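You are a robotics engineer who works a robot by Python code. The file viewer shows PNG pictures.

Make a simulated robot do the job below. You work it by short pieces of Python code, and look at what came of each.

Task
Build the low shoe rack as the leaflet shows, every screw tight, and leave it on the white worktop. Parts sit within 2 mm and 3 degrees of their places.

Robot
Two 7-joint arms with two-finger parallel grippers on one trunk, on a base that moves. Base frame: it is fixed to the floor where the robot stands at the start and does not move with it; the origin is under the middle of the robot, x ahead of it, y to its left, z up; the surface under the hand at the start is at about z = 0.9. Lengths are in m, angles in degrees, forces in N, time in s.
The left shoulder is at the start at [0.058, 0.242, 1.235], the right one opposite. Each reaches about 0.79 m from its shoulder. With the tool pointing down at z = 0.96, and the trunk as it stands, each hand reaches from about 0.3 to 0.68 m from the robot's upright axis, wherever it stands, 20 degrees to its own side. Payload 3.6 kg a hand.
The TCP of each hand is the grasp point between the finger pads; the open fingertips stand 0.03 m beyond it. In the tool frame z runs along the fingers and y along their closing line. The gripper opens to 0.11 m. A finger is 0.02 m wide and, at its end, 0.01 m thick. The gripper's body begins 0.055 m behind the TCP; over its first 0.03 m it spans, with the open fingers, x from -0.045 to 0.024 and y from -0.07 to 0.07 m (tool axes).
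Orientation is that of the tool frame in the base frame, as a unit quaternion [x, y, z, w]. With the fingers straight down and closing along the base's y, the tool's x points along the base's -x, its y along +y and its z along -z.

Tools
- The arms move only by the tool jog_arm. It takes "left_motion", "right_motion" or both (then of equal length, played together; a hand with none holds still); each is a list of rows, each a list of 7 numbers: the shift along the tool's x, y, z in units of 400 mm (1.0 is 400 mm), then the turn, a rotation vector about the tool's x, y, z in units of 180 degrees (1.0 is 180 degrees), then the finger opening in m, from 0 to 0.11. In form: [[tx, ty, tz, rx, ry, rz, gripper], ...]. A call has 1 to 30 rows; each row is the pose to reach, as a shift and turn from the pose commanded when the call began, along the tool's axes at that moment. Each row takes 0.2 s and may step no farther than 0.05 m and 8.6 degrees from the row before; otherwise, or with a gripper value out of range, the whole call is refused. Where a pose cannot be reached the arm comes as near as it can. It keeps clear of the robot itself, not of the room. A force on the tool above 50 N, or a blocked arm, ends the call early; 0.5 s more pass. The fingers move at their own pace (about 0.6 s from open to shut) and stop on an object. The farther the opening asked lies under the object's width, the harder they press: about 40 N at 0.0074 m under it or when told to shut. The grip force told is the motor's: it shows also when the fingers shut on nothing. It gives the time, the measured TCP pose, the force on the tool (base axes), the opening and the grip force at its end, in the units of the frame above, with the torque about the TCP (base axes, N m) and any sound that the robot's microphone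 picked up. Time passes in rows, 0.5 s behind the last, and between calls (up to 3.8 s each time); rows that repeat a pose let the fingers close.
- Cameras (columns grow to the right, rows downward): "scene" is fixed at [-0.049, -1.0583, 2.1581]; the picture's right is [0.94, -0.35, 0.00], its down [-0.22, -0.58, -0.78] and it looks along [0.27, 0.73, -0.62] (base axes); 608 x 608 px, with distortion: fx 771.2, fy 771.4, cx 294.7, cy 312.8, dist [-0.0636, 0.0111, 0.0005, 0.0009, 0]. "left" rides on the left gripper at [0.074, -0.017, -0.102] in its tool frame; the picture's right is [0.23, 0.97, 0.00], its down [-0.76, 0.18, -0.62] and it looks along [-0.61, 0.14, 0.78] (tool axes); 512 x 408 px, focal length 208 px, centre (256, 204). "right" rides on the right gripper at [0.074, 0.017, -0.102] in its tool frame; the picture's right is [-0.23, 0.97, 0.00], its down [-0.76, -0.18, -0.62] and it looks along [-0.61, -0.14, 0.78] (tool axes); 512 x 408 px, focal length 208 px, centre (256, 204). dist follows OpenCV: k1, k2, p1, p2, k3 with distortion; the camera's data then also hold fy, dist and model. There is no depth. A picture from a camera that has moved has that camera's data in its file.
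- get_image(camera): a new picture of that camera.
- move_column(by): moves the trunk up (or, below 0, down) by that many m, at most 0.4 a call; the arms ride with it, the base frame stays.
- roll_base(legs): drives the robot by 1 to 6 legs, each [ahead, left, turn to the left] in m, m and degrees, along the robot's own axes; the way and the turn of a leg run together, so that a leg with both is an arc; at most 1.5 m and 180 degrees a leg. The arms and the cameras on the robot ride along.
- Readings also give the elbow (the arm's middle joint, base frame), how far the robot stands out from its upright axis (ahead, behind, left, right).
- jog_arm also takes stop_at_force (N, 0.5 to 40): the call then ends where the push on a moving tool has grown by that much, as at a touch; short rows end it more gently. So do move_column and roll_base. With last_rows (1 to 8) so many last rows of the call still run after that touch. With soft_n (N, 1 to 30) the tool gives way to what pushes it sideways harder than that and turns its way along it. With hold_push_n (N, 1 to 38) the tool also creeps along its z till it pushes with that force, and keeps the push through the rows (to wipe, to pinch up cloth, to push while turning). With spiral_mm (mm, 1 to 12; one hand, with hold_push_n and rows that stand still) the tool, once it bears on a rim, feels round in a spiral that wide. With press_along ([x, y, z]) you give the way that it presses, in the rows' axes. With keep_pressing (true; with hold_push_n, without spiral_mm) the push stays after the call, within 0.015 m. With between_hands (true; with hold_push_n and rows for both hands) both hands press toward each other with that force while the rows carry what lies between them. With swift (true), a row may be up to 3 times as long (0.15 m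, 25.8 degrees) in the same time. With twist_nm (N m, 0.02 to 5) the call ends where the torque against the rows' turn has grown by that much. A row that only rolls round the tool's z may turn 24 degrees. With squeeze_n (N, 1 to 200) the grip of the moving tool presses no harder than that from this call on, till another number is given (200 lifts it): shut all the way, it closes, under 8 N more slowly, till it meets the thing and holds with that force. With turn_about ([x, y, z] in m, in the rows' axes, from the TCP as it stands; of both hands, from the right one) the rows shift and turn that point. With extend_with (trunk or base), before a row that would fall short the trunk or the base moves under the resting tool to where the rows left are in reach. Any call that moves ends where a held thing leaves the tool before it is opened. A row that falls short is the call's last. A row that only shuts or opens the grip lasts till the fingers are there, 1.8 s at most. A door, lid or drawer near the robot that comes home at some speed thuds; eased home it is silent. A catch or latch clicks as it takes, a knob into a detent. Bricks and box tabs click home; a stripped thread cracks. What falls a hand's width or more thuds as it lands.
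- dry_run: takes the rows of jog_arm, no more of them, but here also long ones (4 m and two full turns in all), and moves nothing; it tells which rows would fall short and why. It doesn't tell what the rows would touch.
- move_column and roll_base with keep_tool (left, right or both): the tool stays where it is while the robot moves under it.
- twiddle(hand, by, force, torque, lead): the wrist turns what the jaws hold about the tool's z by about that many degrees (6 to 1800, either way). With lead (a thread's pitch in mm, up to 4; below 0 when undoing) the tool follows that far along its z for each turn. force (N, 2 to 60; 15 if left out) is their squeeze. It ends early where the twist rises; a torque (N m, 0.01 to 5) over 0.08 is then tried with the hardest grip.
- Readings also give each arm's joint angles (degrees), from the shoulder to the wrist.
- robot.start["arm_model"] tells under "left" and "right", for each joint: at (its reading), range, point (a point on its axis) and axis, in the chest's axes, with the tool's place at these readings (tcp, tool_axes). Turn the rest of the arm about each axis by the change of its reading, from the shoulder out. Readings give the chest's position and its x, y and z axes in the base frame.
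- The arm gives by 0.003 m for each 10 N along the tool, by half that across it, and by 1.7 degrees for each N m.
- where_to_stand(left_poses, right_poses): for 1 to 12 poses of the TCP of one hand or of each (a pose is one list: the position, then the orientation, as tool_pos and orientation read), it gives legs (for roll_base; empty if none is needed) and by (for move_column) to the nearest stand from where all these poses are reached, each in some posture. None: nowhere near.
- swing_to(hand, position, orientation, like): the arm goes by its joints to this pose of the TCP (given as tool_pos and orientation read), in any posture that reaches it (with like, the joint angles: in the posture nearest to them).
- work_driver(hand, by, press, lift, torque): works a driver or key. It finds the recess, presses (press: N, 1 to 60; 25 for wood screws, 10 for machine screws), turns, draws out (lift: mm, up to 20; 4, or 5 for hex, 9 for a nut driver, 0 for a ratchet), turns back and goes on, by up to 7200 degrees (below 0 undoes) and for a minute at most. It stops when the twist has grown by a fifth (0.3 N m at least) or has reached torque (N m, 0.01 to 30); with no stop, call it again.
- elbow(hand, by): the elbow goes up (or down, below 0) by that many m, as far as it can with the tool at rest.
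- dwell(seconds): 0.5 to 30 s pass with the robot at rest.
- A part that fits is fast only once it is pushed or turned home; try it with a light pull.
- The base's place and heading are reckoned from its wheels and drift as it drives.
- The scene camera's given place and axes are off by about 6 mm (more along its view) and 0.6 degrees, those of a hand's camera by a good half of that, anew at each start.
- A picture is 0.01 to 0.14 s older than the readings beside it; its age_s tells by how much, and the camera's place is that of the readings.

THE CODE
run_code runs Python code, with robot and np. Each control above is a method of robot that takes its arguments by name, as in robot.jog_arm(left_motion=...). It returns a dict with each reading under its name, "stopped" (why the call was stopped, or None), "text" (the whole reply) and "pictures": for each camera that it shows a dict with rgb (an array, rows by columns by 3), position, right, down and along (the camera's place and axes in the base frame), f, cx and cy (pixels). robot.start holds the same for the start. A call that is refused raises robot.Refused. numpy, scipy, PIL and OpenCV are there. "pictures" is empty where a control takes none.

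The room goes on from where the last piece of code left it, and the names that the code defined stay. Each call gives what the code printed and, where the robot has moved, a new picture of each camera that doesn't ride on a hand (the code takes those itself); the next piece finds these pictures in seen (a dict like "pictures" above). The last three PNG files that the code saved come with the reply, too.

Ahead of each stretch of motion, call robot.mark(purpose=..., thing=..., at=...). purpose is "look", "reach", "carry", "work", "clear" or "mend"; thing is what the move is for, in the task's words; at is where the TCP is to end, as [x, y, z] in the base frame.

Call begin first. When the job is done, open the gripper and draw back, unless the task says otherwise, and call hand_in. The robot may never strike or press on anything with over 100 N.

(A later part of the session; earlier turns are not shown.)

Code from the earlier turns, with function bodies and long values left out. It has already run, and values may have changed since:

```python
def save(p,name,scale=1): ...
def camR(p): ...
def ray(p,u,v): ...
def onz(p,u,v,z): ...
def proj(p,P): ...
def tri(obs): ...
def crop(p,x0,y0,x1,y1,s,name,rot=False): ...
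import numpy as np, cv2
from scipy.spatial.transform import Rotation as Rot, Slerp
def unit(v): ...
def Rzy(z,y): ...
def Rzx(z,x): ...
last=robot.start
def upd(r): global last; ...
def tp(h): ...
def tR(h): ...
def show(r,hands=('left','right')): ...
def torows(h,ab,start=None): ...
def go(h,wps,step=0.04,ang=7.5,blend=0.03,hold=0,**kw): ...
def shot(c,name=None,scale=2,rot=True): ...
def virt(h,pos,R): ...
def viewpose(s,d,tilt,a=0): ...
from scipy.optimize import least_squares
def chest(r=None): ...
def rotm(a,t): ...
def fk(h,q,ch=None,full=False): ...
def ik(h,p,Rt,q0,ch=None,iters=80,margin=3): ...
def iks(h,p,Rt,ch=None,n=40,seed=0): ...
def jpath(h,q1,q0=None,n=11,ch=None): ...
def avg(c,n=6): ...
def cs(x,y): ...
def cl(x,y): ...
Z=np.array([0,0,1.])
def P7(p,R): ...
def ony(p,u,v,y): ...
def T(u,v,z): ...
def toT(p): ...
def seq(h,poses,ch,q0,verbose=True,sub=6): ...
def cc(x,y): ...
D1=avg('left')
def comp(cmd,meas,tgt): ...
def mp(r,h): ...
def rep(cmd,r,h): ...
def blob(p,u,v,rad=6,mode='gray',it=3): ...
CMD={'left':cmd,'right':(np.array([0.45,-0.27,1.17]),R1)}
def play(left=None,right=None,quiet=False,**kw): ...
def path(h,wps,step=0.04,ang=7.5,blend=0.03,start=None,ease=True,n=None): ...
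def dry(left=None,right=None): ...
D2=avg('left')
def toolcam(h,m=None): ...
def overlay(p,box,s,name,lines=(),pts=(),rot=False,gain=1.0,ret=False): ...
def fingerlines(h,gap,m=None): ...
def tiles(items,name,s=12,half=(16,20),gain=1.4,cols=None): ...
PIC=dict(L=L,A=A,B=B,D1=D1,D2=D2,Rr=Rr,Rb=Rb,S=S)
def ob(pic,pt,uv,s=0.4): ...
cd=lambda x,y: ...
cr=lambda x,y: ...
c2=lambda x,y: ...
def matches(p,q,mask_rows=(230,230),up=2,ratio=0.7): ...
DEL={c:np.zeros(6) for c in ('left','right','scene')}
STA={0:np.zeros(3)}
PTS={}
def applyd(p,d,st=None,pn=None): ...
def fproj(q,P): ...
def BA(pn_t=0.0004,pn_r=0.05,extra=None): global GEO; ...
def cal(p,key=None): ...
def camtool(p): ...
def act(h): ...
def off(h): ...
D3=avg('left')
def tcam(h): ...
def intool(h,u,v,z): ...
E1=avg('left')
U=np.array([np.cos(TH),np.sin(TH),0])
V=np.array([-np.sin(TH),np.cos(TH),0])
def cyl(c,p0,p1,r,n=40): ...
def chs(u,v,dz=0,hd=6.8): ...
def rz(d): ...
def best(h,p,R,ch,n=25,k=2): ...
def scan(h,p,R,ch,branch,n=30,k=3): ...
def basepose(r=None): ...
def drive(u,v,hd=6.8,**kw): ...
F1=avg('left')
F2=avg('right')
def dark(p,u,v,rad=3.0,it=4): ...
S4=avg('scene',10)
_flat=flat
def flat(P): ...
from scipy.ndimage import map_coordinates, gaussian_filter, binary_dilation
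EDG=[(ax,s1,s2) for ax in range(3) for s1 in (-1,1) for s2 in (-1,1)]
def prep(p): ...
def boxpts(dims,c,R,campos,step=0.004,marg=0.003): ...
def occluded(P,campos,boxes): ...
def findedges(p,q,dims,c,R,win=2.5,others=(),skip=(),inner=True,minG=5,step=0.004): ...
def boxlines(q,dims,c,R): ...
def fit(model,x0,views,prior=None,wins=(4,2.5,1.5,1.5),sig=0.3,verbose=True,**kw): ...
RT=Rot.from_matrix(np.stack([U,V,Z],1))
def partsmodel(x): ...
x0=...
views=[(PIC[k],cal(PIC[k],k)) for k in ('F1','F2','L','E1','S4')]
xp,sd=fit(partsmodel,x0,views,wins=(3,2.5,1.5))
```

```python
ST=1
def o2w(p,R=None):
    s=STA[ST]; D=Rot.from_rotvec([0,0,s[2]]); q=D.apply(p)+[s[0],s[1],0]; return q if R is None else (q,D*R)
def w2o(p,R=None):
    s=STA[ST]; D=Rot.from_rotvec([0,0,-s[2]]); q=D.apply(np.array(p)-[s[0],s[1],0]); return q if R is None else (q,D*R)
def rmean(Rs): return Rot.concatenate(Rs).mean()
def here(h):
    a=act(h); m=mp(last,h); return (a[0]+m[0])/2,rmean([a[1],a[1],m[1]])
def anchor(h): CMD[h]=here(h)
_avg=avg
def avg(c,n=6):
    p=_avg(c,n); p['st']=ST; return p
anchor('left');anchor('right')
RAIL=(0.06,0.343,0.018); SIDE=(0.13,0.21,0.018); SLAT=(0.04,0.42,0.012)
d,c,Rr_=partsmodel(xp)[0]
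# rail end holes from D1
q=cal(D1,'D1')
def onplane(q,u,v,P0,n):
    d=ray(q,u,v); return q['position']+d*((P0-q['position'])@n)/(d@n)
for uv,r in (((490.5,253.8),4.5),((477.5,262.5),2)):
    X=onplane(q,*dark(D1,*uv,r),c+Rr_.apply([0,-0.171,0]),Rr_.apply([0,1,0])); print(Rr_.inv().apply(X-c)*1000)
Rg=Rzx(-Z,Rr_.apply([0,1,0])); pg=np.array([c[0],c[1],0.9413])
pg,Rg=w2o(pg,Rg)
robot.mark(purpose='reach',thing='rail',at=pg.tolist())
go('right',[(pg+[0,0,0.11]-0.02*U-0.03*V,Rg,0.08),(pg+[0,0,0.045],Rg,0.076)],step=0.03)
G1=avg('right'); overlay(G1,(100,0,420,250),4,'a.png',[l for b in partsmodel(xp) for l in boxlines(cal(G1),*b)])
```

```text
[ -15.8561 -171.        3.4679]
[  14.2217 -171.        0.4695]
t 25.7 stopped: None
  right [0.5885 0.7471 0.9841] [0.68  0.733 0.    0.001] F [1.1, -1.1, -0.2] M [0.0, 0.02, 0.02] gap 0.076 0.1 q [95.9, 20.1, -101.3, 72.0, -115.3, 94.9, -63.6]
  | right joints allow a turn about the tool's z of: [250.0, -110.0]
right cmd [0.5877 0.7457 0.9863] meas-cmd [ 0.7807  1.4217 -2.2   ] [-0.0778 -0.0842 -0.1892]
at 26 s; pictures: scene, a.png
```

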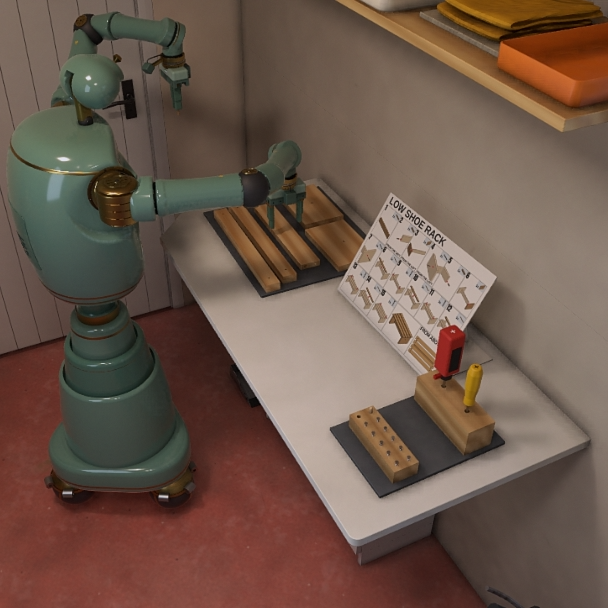

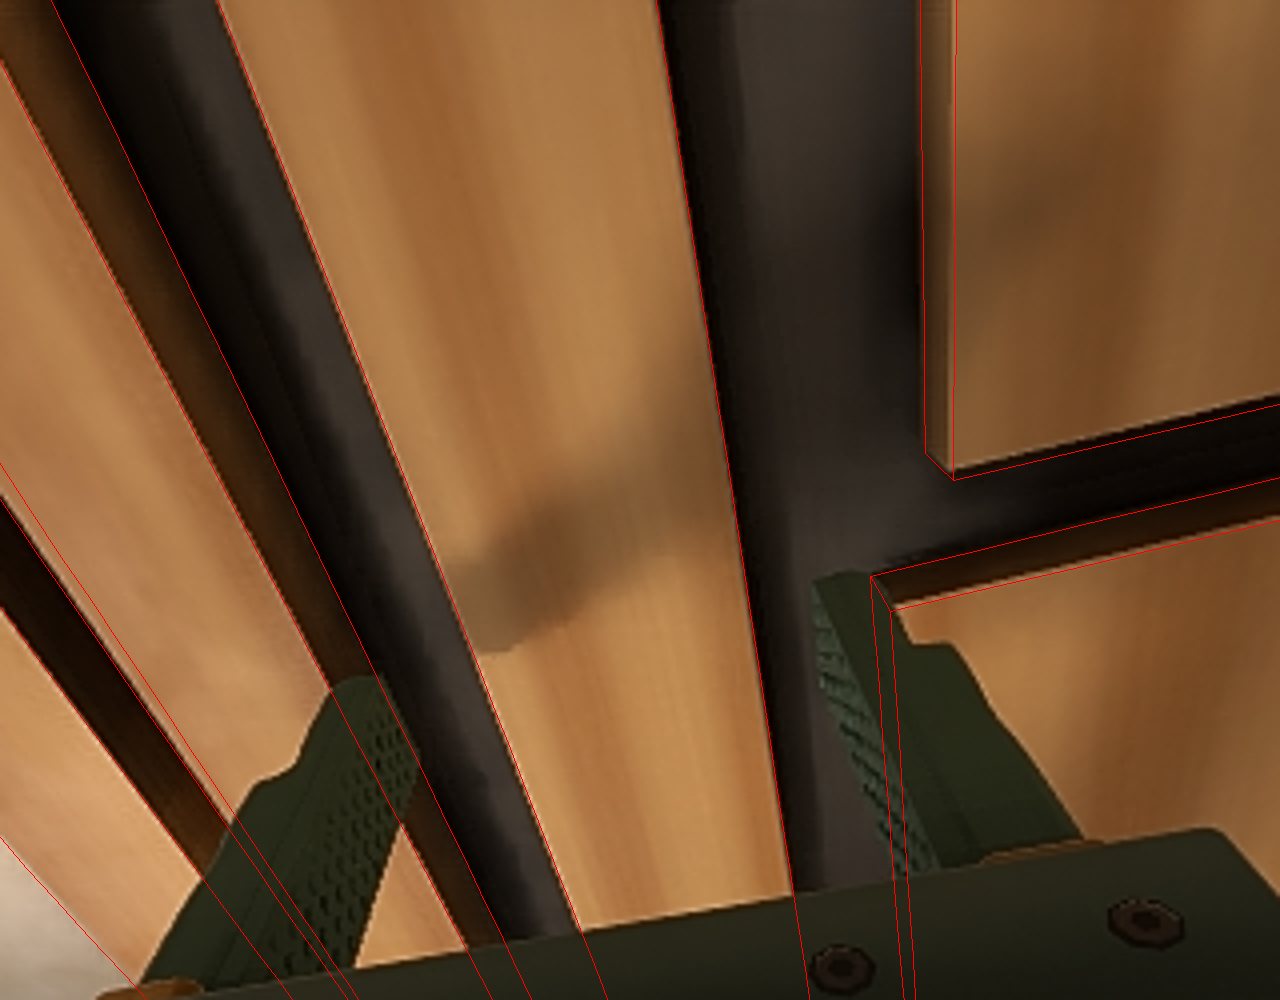

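```python
def toolpose(q,h):
    t=tcam(h); R=Rot.from_matrix(q['_M']@t['_M'].T); return q['position']-R.apply(t['position']),R
def locate(p,boxes,st=0.0008,sr=0.08,verbose=False,**kw):
    camf=lambda x: applyd(p,DEL[p['cam']],STA[p['st']],x)
    x,sd=fit(lambda x:boxes,np.zeros(6),[(p,camf)],prior=lambda x:np.r_[x[:3]/st,x[3:]/np.radians(sr)],verbose=verbose,wins=(3,2,1.5),**kw)
    print('  pose fix',x[:3]*1000,np.degrees(x[3:])); return camf(x)
q=locate(G1,partsmodel(xp)); pw,Rw=toolpose(q,'right'); po,Ro=w2o(pw,Rw)
print('true-cmd',(po-CMD['right'][0])*1000,np.degrees((Ro*CMD['right'][1].inv()).as_rotvec()))
tgt=pg-(po-CMD['right'][0])*0.8
a=path('right',[(tgt,Rg,0.076)],step=0.014); a+=[(tgt,Rg,0.0)]
play(right=a)
G2=avg('right'); q=locate(G2,partsmodel(xp)[1:]); pw,Rw=toolpose(q,'right'); print(toT(pw))
overlay(G2,(100,0,420,250),4,'a.png',[l for b in partsmodel(xp) for l in boxlines(q,*b)])
```

```text
pose fix [ 0.4615 -1.2704  1.0175] [-0.      0.0193  0.0743]
true-cmd [ 0.2778  0.3517 -1.475 ] [-0.079   0.017  -0.1776]
t 27.9 stopped: None
  right [0.5876 0.7477 0.9415] [ 0.68   0.733 -0.002  0.002] F [-0.3, -0.3, -0.2] M [0.17, -0.01, 0.04] gap 0.0599 39.5 q [91.4, 19.0, -101.9, 69.4, -116.4, 90.6, -62.6]
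  | right joints allow a turn about the tool's z of: [250.0, -110.0]
right cmd [0.5875 0.7454 0.9425] meas-cmd [ 0.1029  2.3031 -0.98  ] [-0.3239 -0.0127 -0.1892]
  pose fix [ 0.5648 -0.3633  0.6838] [0.0513 0.01   0.0807]
[0.6703 0.6638 0.9429]
at 28 s; pictures: scene, a.png
```

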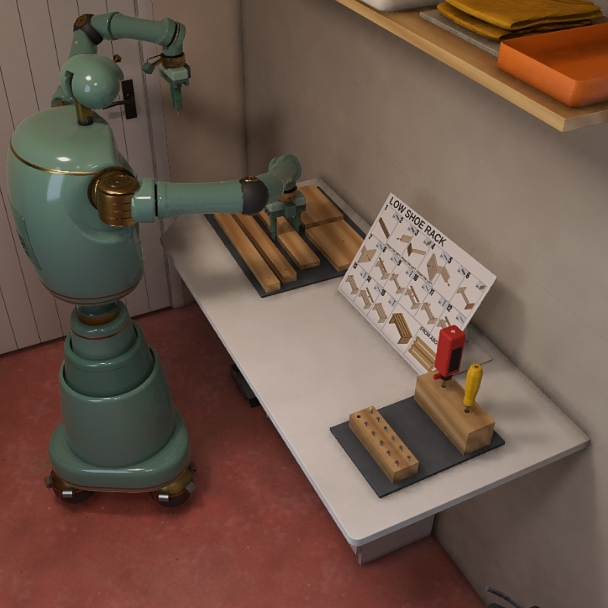

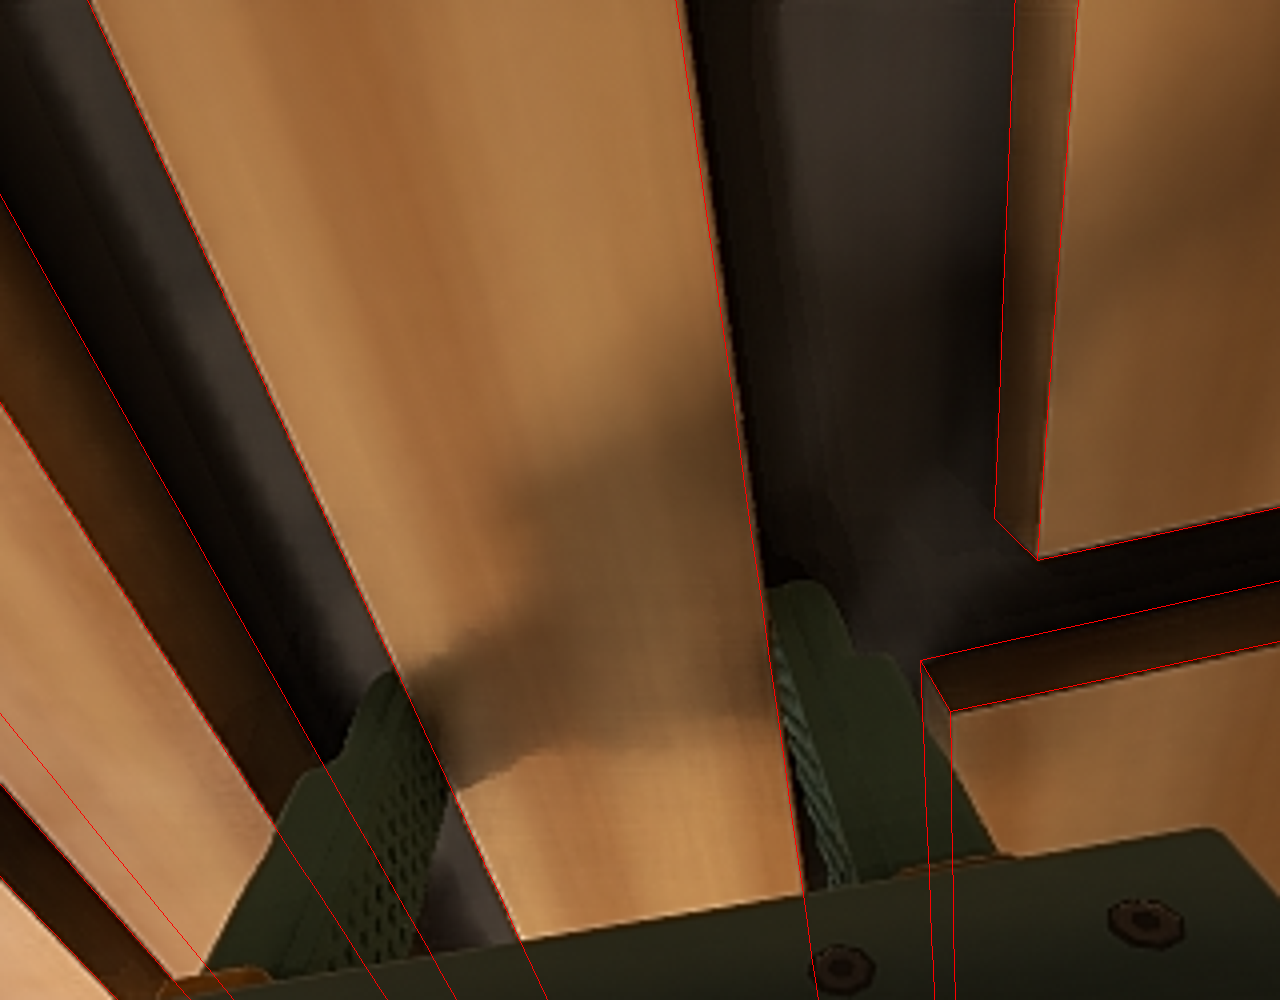

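```python
RAILIN=(Rw.inv().apply(partsmodel(xp)[0][1]-pw),Rw.inv()*partsmodel(xp)[0][2]); print(RAILIN[0]*1000,RAILIN[1].as_matrix())
def column(by,**kw):
    z0=last['chest position'][2]
    r=upd(robot.move_column(by=by,**kw)); show(r); print(r['chest position'],r['chest axes'][0],r['trunk travel left (down, up)'])
    for h in CMD:
        if kw.get('keep_tool') not in (h,'both'): CMD[h]=(CMD[h][0]+[0,0,by],CMD[h][1])
        rep(CMD[h],r,h)
    return r
robot.mark(purpose='carry',thing='rail',at=w2o(T(0.455,0.735,1.078)).tolist())
column(0.14)
```

```text
[-0.5622 -0.2527 24.7947] [[ 0.0036  1.     -0.0017]
 [ 1.     -0.0036 -0.0014]
 [-0.0014 -0.0017 -1.    ]]
t 30.2 stopped: None
  left [0.3631 1.0596 1.3883] [-0.068  0.998  0.     0.003] F [0.6, 1.2, -0.4] M [-0.03, 0.04, -0.04] gap 0.0061 39.8 q [142.8, 44.6, -116.8, 107.6, 162.1, -111.4, 91.3]
  right [0.5889 0.7474 1.0825] [ 0.68   0.733 -0.002  0.   ] F [0.9, 0.1, -1.1] M [-0.04, 0.03, 0.05] gap 0.0599 40.3 q [89.6, 13.7, -108.7, 58.3, -106.6, 86.4, -68.1]
[0.0301, 0.7914, 1.3761] [0.9905, 0.134, -0.0322] [-0.49, 0.273]
left cmd [0.3632 1.0578 1.3895] meas-cmd [-0.1401  1.8068 -1.2248] [-0.0883 -0.0672  0.0015]
right cmd [0.5875 0.7454 1.0825] meas-cmd [1.4029 2.0031 0.02  ] [-0.1683  0.1556 -0.1892]
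at 30 s; pictures: scene
```

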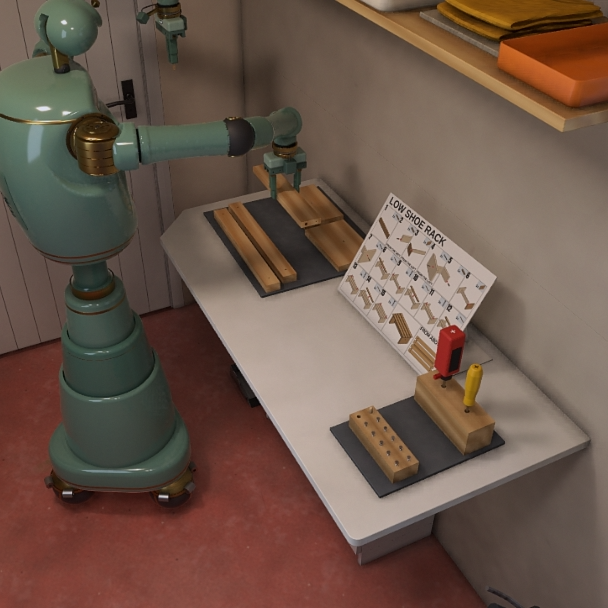

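```python
ZT=0.9055
def handfor(inh,c,R):
    Rh=R*inh[1].inv(); return c-Rh.apply(inh[0]),Rh
RrailUp=Rot.from_matrix(np.stack([U,Z,-V],1))   # rail x=width(+u), y=length(up), z=old top face
ph,Rh=w2o(*handfor(RAILIN,T(0.455,0.76,ZT+0.1715),RrailUp)); print(ph,Rh.as_matrix())
p0,R0=CMD['right']; sl=Slerp([0,1],Rot.concatenate([R0,Rh]))
b=path('right',[((p0+ph)/2+[0,0,0.045],sl(0.45)),(ph+[0,0,0.035],sl(0.95)),(ph+[0,0,0.012],Rh)],step=0.03,ang=6.5)
RL1=Rzy(-Z,rz(-20).apply(V))
a=path('left',[(w2o(T(0.45,0.84,1.385)),RL1)],n=len(b))
print(len(b)); r=dry(left=a,right=b)
if 'every row' in r['text']:
    play(left=a,right=b)
    H1=avg('left'); H2=avg('right'); S5=avg('scene'); save(H1,'a.png',2); save(H2,'b.png',2)
```

```text
[0.3659 0.7917 1.0776] [[ 0.0034  0.9927 -0.1204]
 [ 0.0021  0.1204  0.9927]
 [ 1.     -0.0036 -0.0017]]
15
every row is in reach
t 33.7 stopped: None
  left [0.3493 0.8926 1.3852] [0.114 0.994 0.    0.001] F [-0.5, 0.8, -0.7] M [-0.01, 0.01, -0.04] gap 0.0061 39.9 q [136.8, 22.1, -104.5, 105.1, 162.7, -102.0, 86.5]
  right [0.3638 0.7923 1.0896] [-0.47  -0.529 -0.468  0.529] F [-0.1, 0.3, -2.4] M [0.0, -0.04, -0.01] gap 0.0599 40.0 q [24.0, 42.1, -55.5, 102.5, -51.1, 47.9, -114.9]
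  | left joints allow a turn about the tool's z of: [290.0, -90.0]
  | right joints allow a turn about the tool's z of: [360.0, -60.0]
left cmd [0.3482 0.8951 1.385 ] meas-cmd [ 1.0852 -2.4755  0.2   ] [-0.0132 -0.1138  0.1149]
right cmd [0.3659 0.7917 1.0896] meas-cmd [-2.1352  0.6442 -0.003 ] [-0.0011 -0.0846 -0.0344]
at 34 s; pictures: scene, a.png, b.png
```

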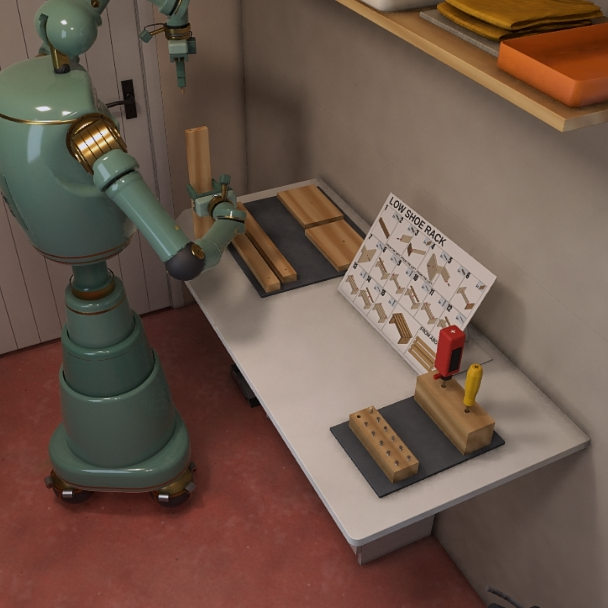

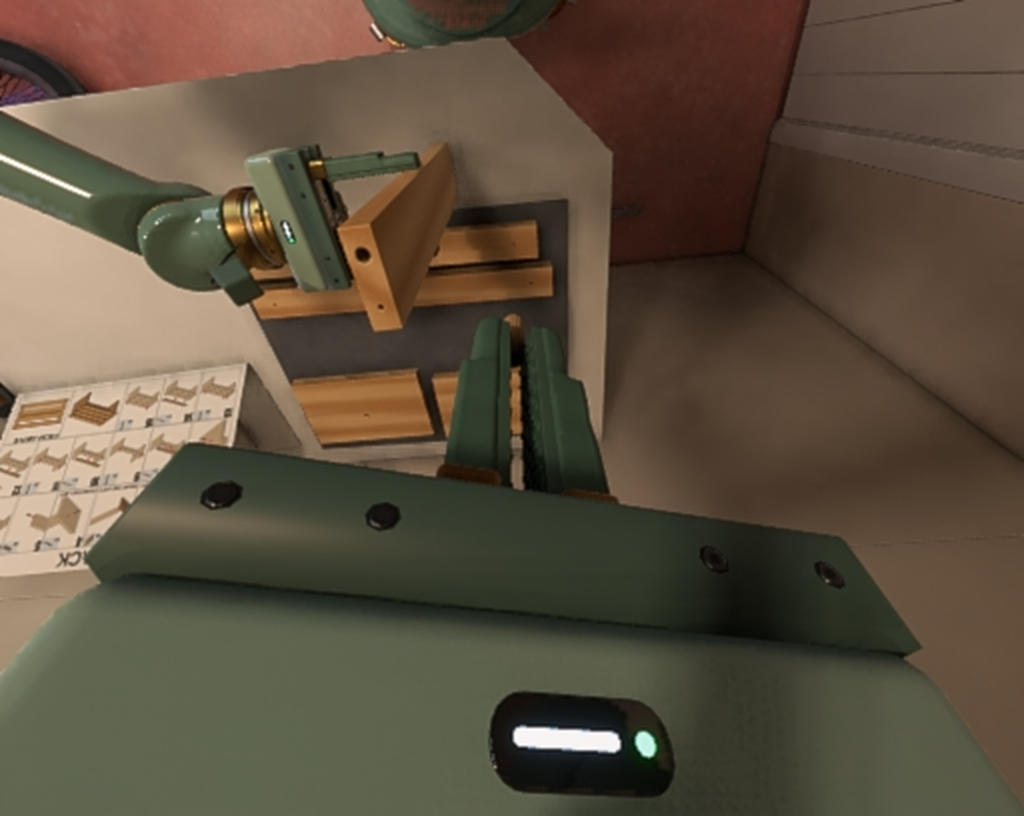

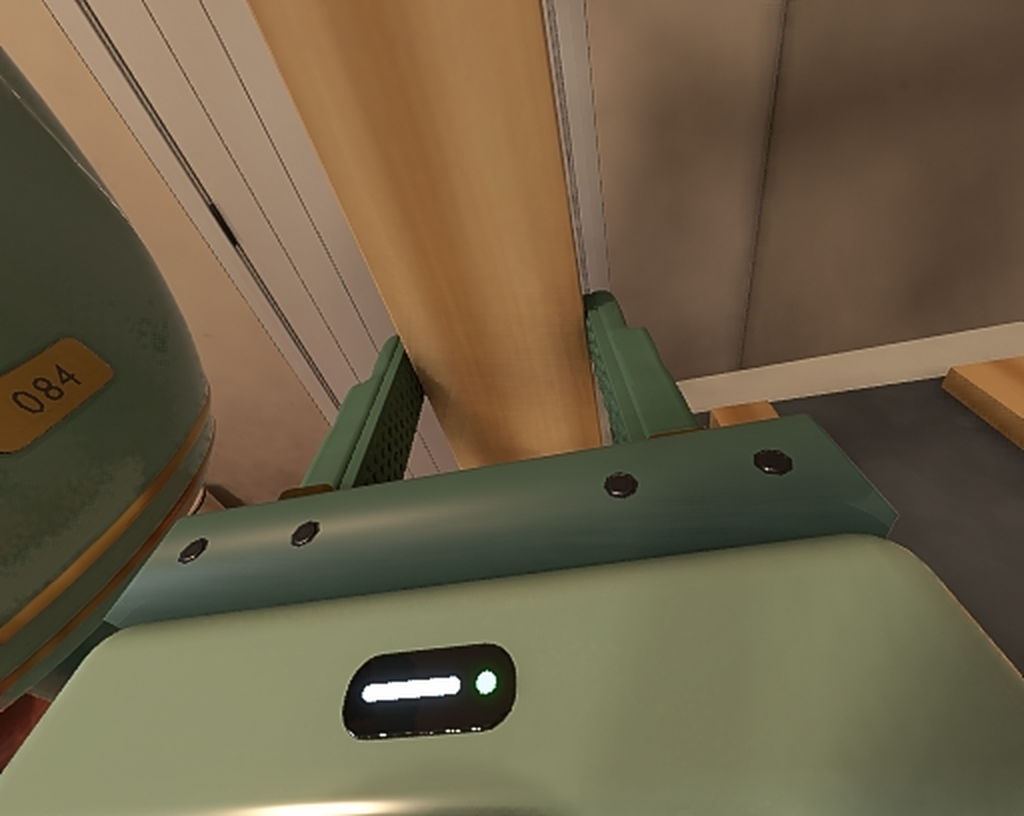

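```python
def fitfree(boxfn,c,R,pics,free=True,extra0=(),extraprior=None,st=0.0007,sr=0.06,pc=0.005,pr=2,skips=None,**kw):
    """boxfn(c,R,extra)->boxes; pose + per-picture noise"""
    ne=len(extra0); n=len(pics)
    def model(x): return boxfn(c+x[:3],Rot.from_rotvec(x[3:6])*R,x[6:6+ne])
    views=[]
    for i,p in enumerate(pics):
        only=None
        if isinstance(p,tuple): p,only=p
        j=6+ne+6*i
        views.append((p,(lambda x,p=p,j=j: applyd(p,DEL[p['cam']],None if p['cam']=='scene' else STA[p['st']],x[j:j+6])),only))
    def prior(x):
        y=x[6+ne:].reshape(-1,6); r=[x[:3]/pc,x[3:6]/np.radians(pr)]
        for i,v in enumerate(views):
            sc=v[0]['cam']=='scene'; r+=[y[i,:3]/(0.002 if sc else st),y[i,3:]/np.radians(0.03 if sc else sr)]
        if ne: r.append((x[6:6+ne]-np.array(extra0))/np.array(extraprior))
        return np.concatenate(r)
    x,sd=fit(model,np.r_[np.zeros(6),extra0,np.zeros(6*n)],views,prior=prior,**kw)
    print(' shift(uvz)',toT(x[:3])*1000,'rot',np.degrees(toT(x[3:6])),'extra',x[6:6+ne],'sd',np.round(sd[:3]*1000,2),np.round(np.degrees(sd[3:6]),2))
    for i in range(n): print('   pn',np.round(x[6+ne+6*i:9+ne+6*i]*1000,2),np.round(np.degrees(x[9+ne+6*i:12+ne+6*i]),3))
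    return c+x[:3],Rot.from_rotvec(x[3:6])*R,x[6:6+ne],[v[1](x) for v in views]
def inhand(h,inh):
    p,R=o2w(*here(h)); return p+R.apply(inh[0]),R*inh[1]
c,R=inhand('right',RAILIN)
c,R,ex,Q=fitfree(lambda c,R,e:[((0.06,e[0],0.018),c,R)],c,R,[H1,H2,S5],extra0=[0.343],extraprior=[0.001],wins=(4,3,2,1.5))
print(toT(c),toT(R.as_matrix().T))
top=c+R.apply([0,ex[0]/2,0])
for uv,r in (((181.3,127.3),6),((190.3,153.5),3)):
    d=dark(H1,*uv,r); X=onplane(Q[0],*d,top,R.apply([0,1,0])); print(d,R.inv().apply(X-top)*1000)
overlay(H1,(150,60,240,175),9,'a.png',boxlines(Q[0],(0.06,ex[0],0.018),c,R))
overlay(S5,(170,110,250,220),9,'b.png',boxlines(Q[2],(0.06,ex[0],0.018),c,R))
```

```text
view 0 box 0 e0:15:+0.66 e2:15:-0.07 e3:12:-0.04 e4:81:-0.32 e5:56:+0.36 e6:71:-0.23 e8:3:-0.06 e9:4:-0.30 e11:4:-0.11
  view 1 box 0 e5:32:-0.04 e7:18:-0.01
  view 2 box 0 e2:15:-0.01 e3:9:-0.02 e4:57:-0.49 e7:39:+0.21 e8:1:+0.77 e9:4:-0.13 e11:4:-0.04
 shift(uvz) [ 0.9184  0.3427 -2.0267] rot [0.0835 0.1209 0.0194] extra [0.3432] sd [0.6  1.52 1.17] [0.11 0.09 0.3 ]
   pn [-0.1   3.18  0.01] [ 0.01  -0.058  0.003]
   pn [ 0.15 -0.72 -0.  ] [0.004 0.017 0.001]
   pn [-0.46 -0.84  0.2 ] [-0.     0.008  0.002]
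[0.4545 0.7608 1.0871] [[ 1.     -0.0017  0.001 ]
 [-0.001  -0.0019  1.    ]
 [-0.0017 -1.     -0.0019]]
(np.float64(181.32842165395977), np.float64(127.2729437205805)) [-15.4314  -0.      -0.0178]
(np.float64(190.40452524888707), np.float64(153.41928278592107)) [14.8593 -0.     -0.162 ]
at 34 s; pictures: a.png, b.png
```

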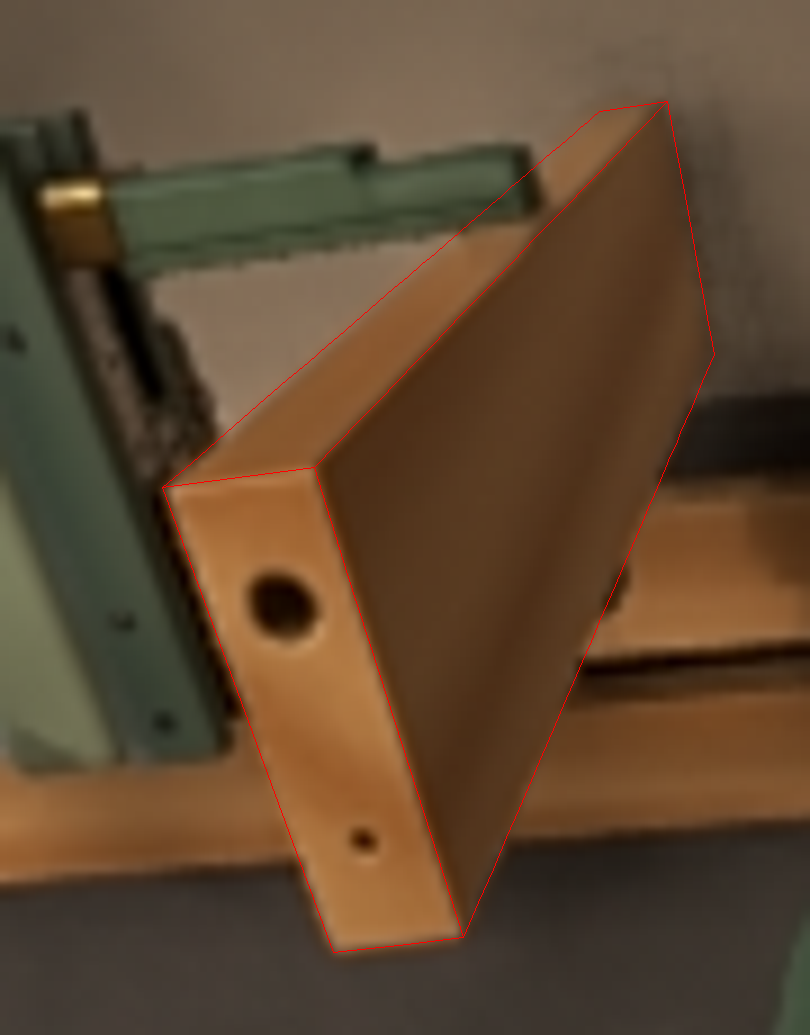

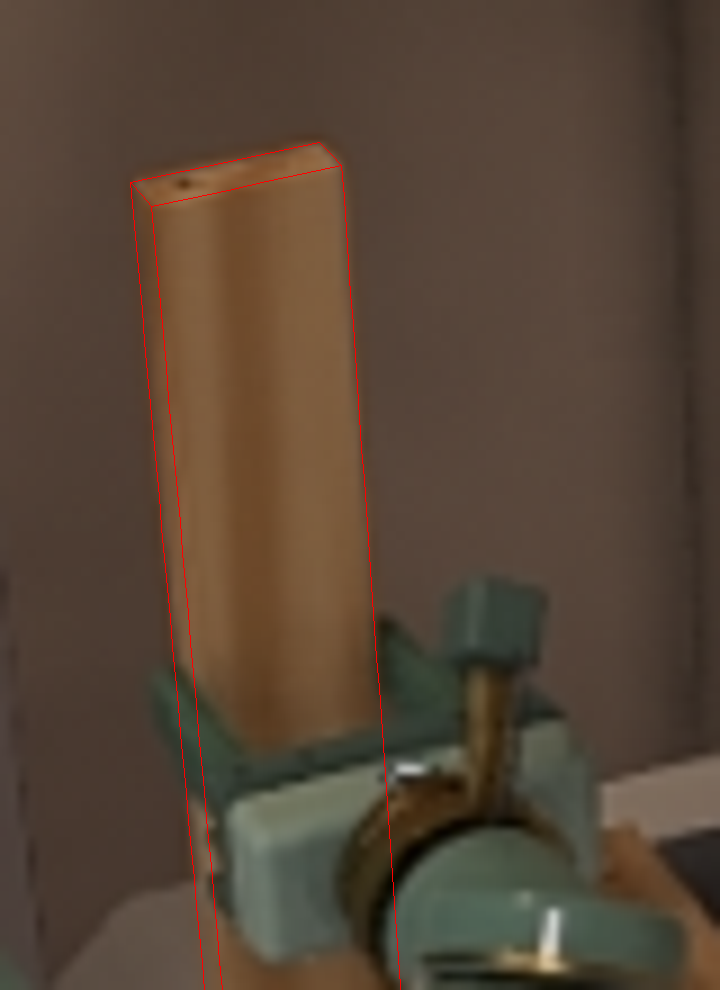

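```python
p0,R0=CMD['right']
a=[(p0-[0,0,d],R0,0.0) for d in (0.004,0.007,0.009,0.0105,0.012,0.0135,0.015,0.016)]
r=play(right=a,stop_at_force=4)
print(r['text'].split('\n')[-3:])
anchor('right'); print(toT(o2w(CMD['right'][0])))
```

```text
t 35.7 stopped: None
  right [0.3652 0.7913 1.0731] [ 0.471  0.529  0.469 -0.528] F [-0.5, 0.3, -2.4] M [0.0, -0.02, 0.0] gap 0.0599 40.0 q [23.1, 40.7, -55.5, 99.4, -51.3, 49.9, -117.9]
  | right joints allow a turn about the tool's z of: [360.0, -60.0]
right cmd [0.3659 0.7917 1.0736] meas-cmd [-0.7352 -0.3558 -0.503 ] [-0.0551 -0.1454 -0.2092]
['stands out: [0.401, 0.286, 0.395, 0.505]', 'chest position: [0.0293, 0.7914, 1.3765]', 'chest axes: [[0.9905, 0.134, -0.0315], [-0.1341, 0.991, 0.0001], [0.0312, 0.0042, 0.9995]]']
[0.4554 0.7344 1.0735]
at 36 s; pictures: scene
```

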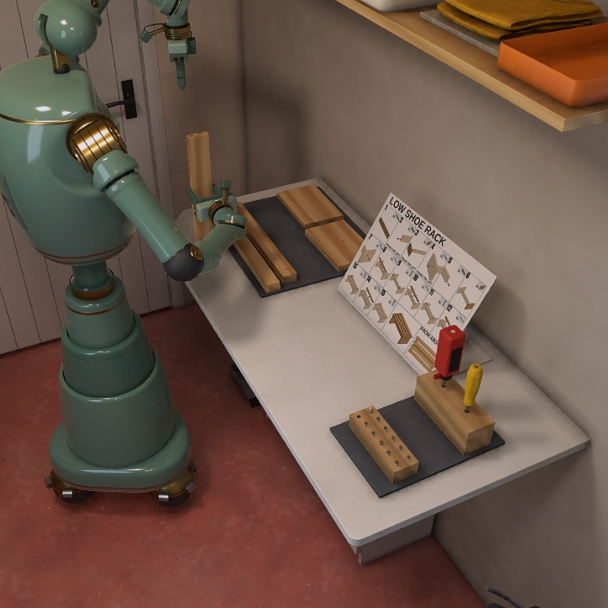

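```python
p0,R0=CMD['right']=(np.array([0.3659,0.7917,1.0736]),Rh)
a=[(p0-[0,0,d],R0,0.0) for d in np.arange(0.0015,0.0125,0.0015)]
r=play(right=a,stop_at_force=4)
print(toT(o2w(here('right')[0])))
H1b=avg('left'); H2b=avg('right'); S5b=avg('scene')
c,R=inhand('right',RAILIN)
c,R,ex,Q=fitfree(lambda c,R,e:[((0.06,e[0],0.018),c,R)],c,R,[H1b,H2b,S5b],extra0=[0.343],extraprior=[0.001],wins=(4,3,2,1.5))
print(toT(c),toT(R.as_matrix().T))
crop(H1b,150,40,280,175,8,'a.png')
```

```text
CMD reset to measured
t 36.8 stopped: stopped in row 3 (right hand): the force on the tool changed by as much as was asked; the commanded pose now lies on the row's line, as far along as the tool got
  right [0.3671 0.7921 1.0731] [ 0.47   0.529  0.469 -0.528] F [-0.3, -0.1, -3.3] M [-0.03, -0.04, -0.01] gap 0.0599 40.2 q [23.2, 40.6, -55.5, 99.0, -51.3, 50.1, -118.0]
  | right joints allow a turn about the tool's z of: [360.0, -60.0]
  | stopped in row 3 (right hand): the force on the tool changed by as much as was asked; the commanded pose now lies on the row's line, as far along as the tool got
right cmd [0.3671 0.7921 1.0731] meas-cmd [0. 0. 0.] [0. 0. 0.]
[0.4561 0.7352 1.0739]
  view 0 box 0 e0:12:+0.01 e2:15:-0.06 e3:15:-0.10 e4:79:-0.17 e5:57:+0.28 e6:79:-0.07 e8:3:+0.10 e9:4:-0.42 e11:4:-0.07
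  view 1 box 0 e5:31:-0.09 e7:14:-0.01
  view 2 box 0 e2:15:+0.03 e3:13:-0.35 e4:61:-0.42 e7:39:+0.26 e9:4:-0.25 e11:4:-0.07
 shift(uvz) [ 0.4539  0.3665 -3.7398] rot [-0.1671  0.0045  0.2059] extra [0.3429] sd [0.79 1.38 1.26] [0.09 0.1  0.34]
   pn [-0.32  3.78  0.1 ] [0.003 0.039 0.001]
   pn [ 0.47 -0.63  0.  ] [ 0.012 -0.091 -0.002]
   pn [-0.7  -1.12 -0.41] [-0.005  0.009  0.003]
[0.4563 0.7603 1.0696] [[ 1.      0.0028  0.0018]
 [-0.0018  0.0019  1.    ]
 [ 0.0028 -1.      0.0019]]
at 37 s; pictures: scene, a.png
```

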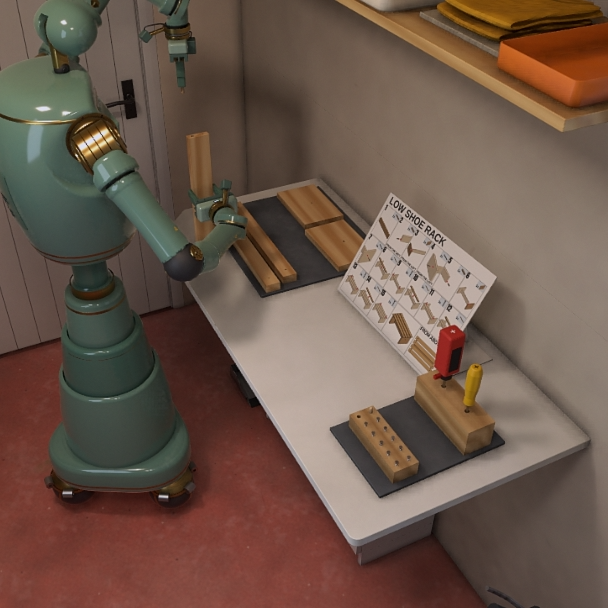

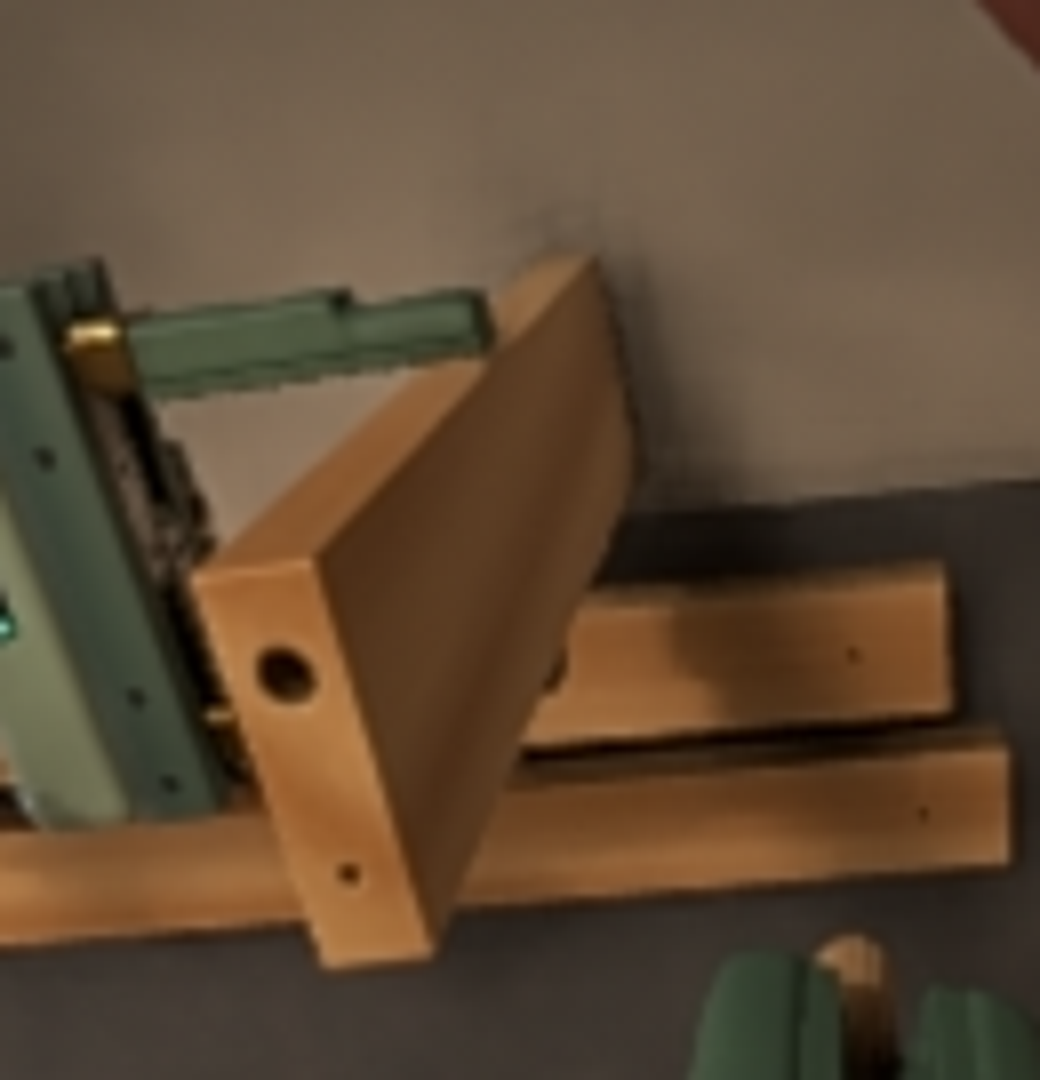

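```python
PM=partsmodel(xp)
q=locate(H1b,PM[1:],st=0.003,sr=0.1,verbose=True)
q2=locate(H1,PM[1:],st=0.003,sr=0.1)
# mat as a box
print('mat corners',toT(onz(cal(F1,'F1'),203.7,87.2,0.909)),toT(onz(cal(F2,'F2'),441,130,0.909)),toT(onz(cal(F2,'F2'),216.2,146.9,0.909)))
def matmodel(x): return [((x[0],x[1],x[2]),T(x[3],x[4],0.9092-x[2]/2),RT*Rot.from_rotvec([0,0,x[5]]))]+PM
vs=[(PIC[k],cal(PIC[k],k),[0]) for k in ('F1','F2','L','E1','S4')]
xm,sd=fit(matmodel,[0.385,0.46,0.006,0.687,0.66,-0.035],vs,wins=(5,4,3,2,1.5)); print(xm,sd*1000)
overlay(S4,(240,270,360,310),10,'a.png',boxlines(cal(S4),*matmodel(xm)[0]),gain=1.4)
tiles([(S4,503,442),(S4,380,492),(D2,294,75),(D2,65,20)],'b.png',s=10,gain=1.5)
```

```text
view 0 box 0 e1:28:+0.23 e4:9:-0.33 e5:13:+0.50 e7:3:+0.09 e8:4:+0.34
  view 0 box 1 e1:32:+0.29 e4:52:+0.20 e5:40:+0.31 e7:52:-0.06 e8:3:-0.72 e9:4:+0.48 e11:4:-0.46
  view 0 box 2 e3:10:-0.04 e4:25:-0.46 e7:53:+0.08 e9:6:+0.01
  view 0 box 3 e1:9:-0.69 e3:10:+0.09 e4:16:-0.14 e5:71:-0.02 e7:94:+0.08 e9:6:-0.35
  pose fix [-4.2174 -2.5882 -9.2962] [ 0.3653 -0.8056  0.0738]
  pose fix [-1.5657 -1.6281 -6.3015] [ 0.251  -0.4663  0.0777]
mat corners [0.5043 0.9043 0.909 ] [0.884  0.4223 0.909 ] [0.4859 0.4385 0.909 ]
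  view 0 box 0 e3:60:+0.77 e5:78:-0.01 e7:4:+0.27 e8:110:+0.15 e9:1:+0.47 e11:176:-0.21
  view 1 box 0 e1:76:+0.50 e5:48:-0.52 e7:11:-0.09
  view 2 box 0 e1:67:-0.59 e3:34:-0.12 e5:89:+0.61 e8:2:+0.36 e10:12:+0.17
  view 3 box 0 e1:59:-1.24 e3:30:-0.23 e4:116:-0.05 e5:87:+0.37 e8:1522:+1.03 e10:24:-0.39
  view 4 box 0 e1:9:+0.04 e3:14:-0.27 e5:111:+0.58 e7:36:+0.14 e8:18:+0.44 e9:10:+0.32 e10:85:-0.12
[ 0.3792  0.4675 28.7723  0.6836  0.6621 -0.0342] [   0.2363    0.353  1814.5927    0.1306    0.1773    0.9314]
tile origin 487 422 scale 10
tile origin 364 472 scale 10
tile origin 278 55 scale 10
tile origin 49 0 scale 10
at 37 s; pictures: a.png, b.png
```

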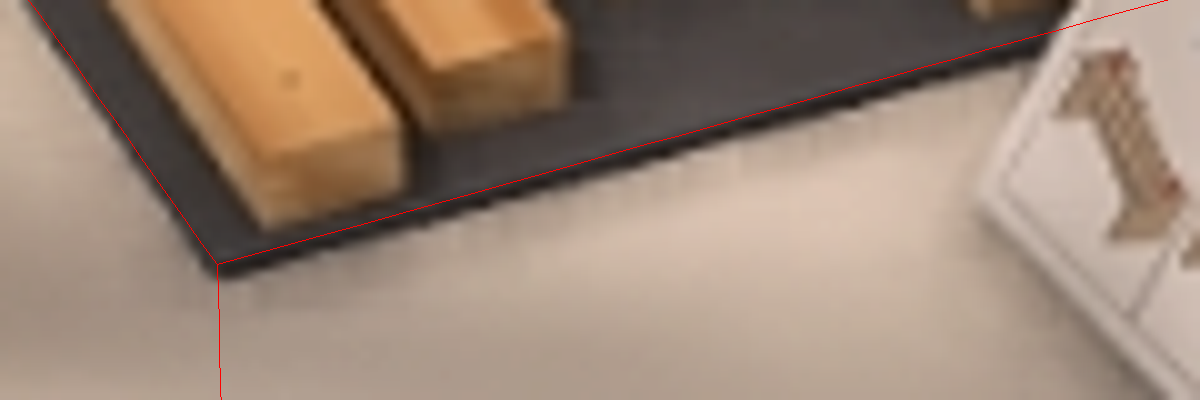

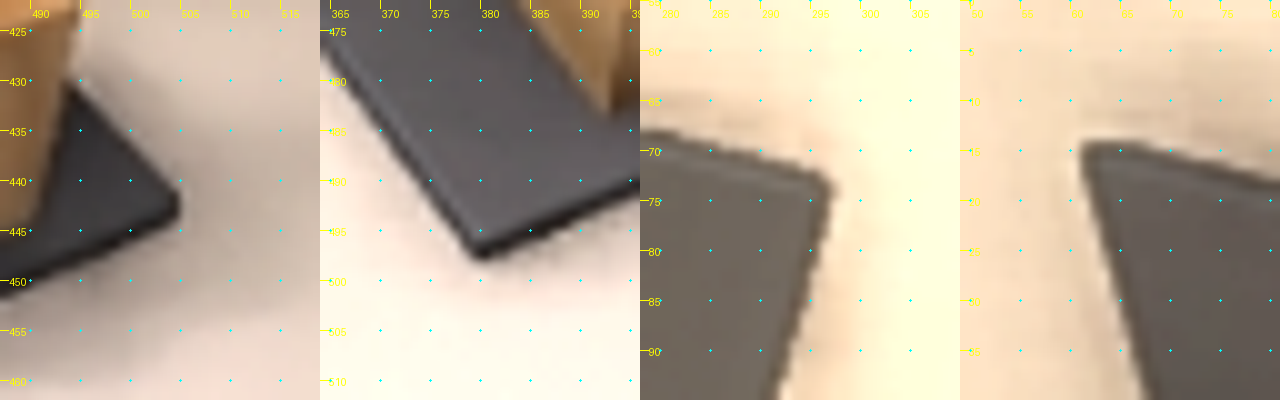

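```python
ztop=1.2415
hole=onz(cal(H1b),*dark(H1b,185.6,124.3,6),ztop); print(toT(hole))
CMD['right']=(np.array([0.3659,0.7917,1.073]),Rh)
tgt=w2o(hole)+[0,0,0.051+0.011]
robot.mark(purpose='carry',thing='dowel',at=tgt.tolist())
a=path('left',[(tgt+[0,0,0.03]+0.01*V,RL1),(tgt,RL1)],step=0.022); a+=[a[-1]]
b=path('right',[(CMD['right'][0]-[0,0,0.0035],Rh)],n=4)
r=dry(left=a,right=b)
play(left=a,right=b)
H3=avg('left'); overlay(H3,(215,95,305,205),10,'a.png',cyl(tcam('left'),[0,0,0.021],[0,0,0.051],0.004))
```

```text
[0.4403 0.7571 1.2415]
every row is in reach
t 39.2 stopped: None
  left [0.3489 0.8087 1.3043] [0.114 0.994 0.    0.001] F [0.3, 0.2, 0.3] M [0.03, 0.0, 0.02] gap 0.0061 39.7 q [128.2, 7.5, -105.3, 103.1, 150.2, -88.6, 91.1]
  right [0.3658 0.7922 1.0733] [-0.469 -0.528 -0.469  0.53 ] F [0.0, -2.2, 9.8] M [-0.04, 0.1, -0.02] gap 0.0599 40.1 q [23.2, 40.2, -55.4, 98.5, -51.3, 50.5, -118.4]
  | left joints allow a turn about the tool's z of: [320.0, -100.0]
  | right joints allow a turn about the tool's z of: [360.0, -60.0]
left cmd [0.3484 0.8116 1.3035] meas-cmd [ 0.4527 -2.8735  0.8   ] [-0.0132 -0.1138  0.1149]
right cmd [0.3659 0.7917 1.0695] meas-cmd [-0.1  0.5  3.8] [ 0.2277 -0.0708 -0.0348]
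at 39 s; pictures: scene, a.png
```

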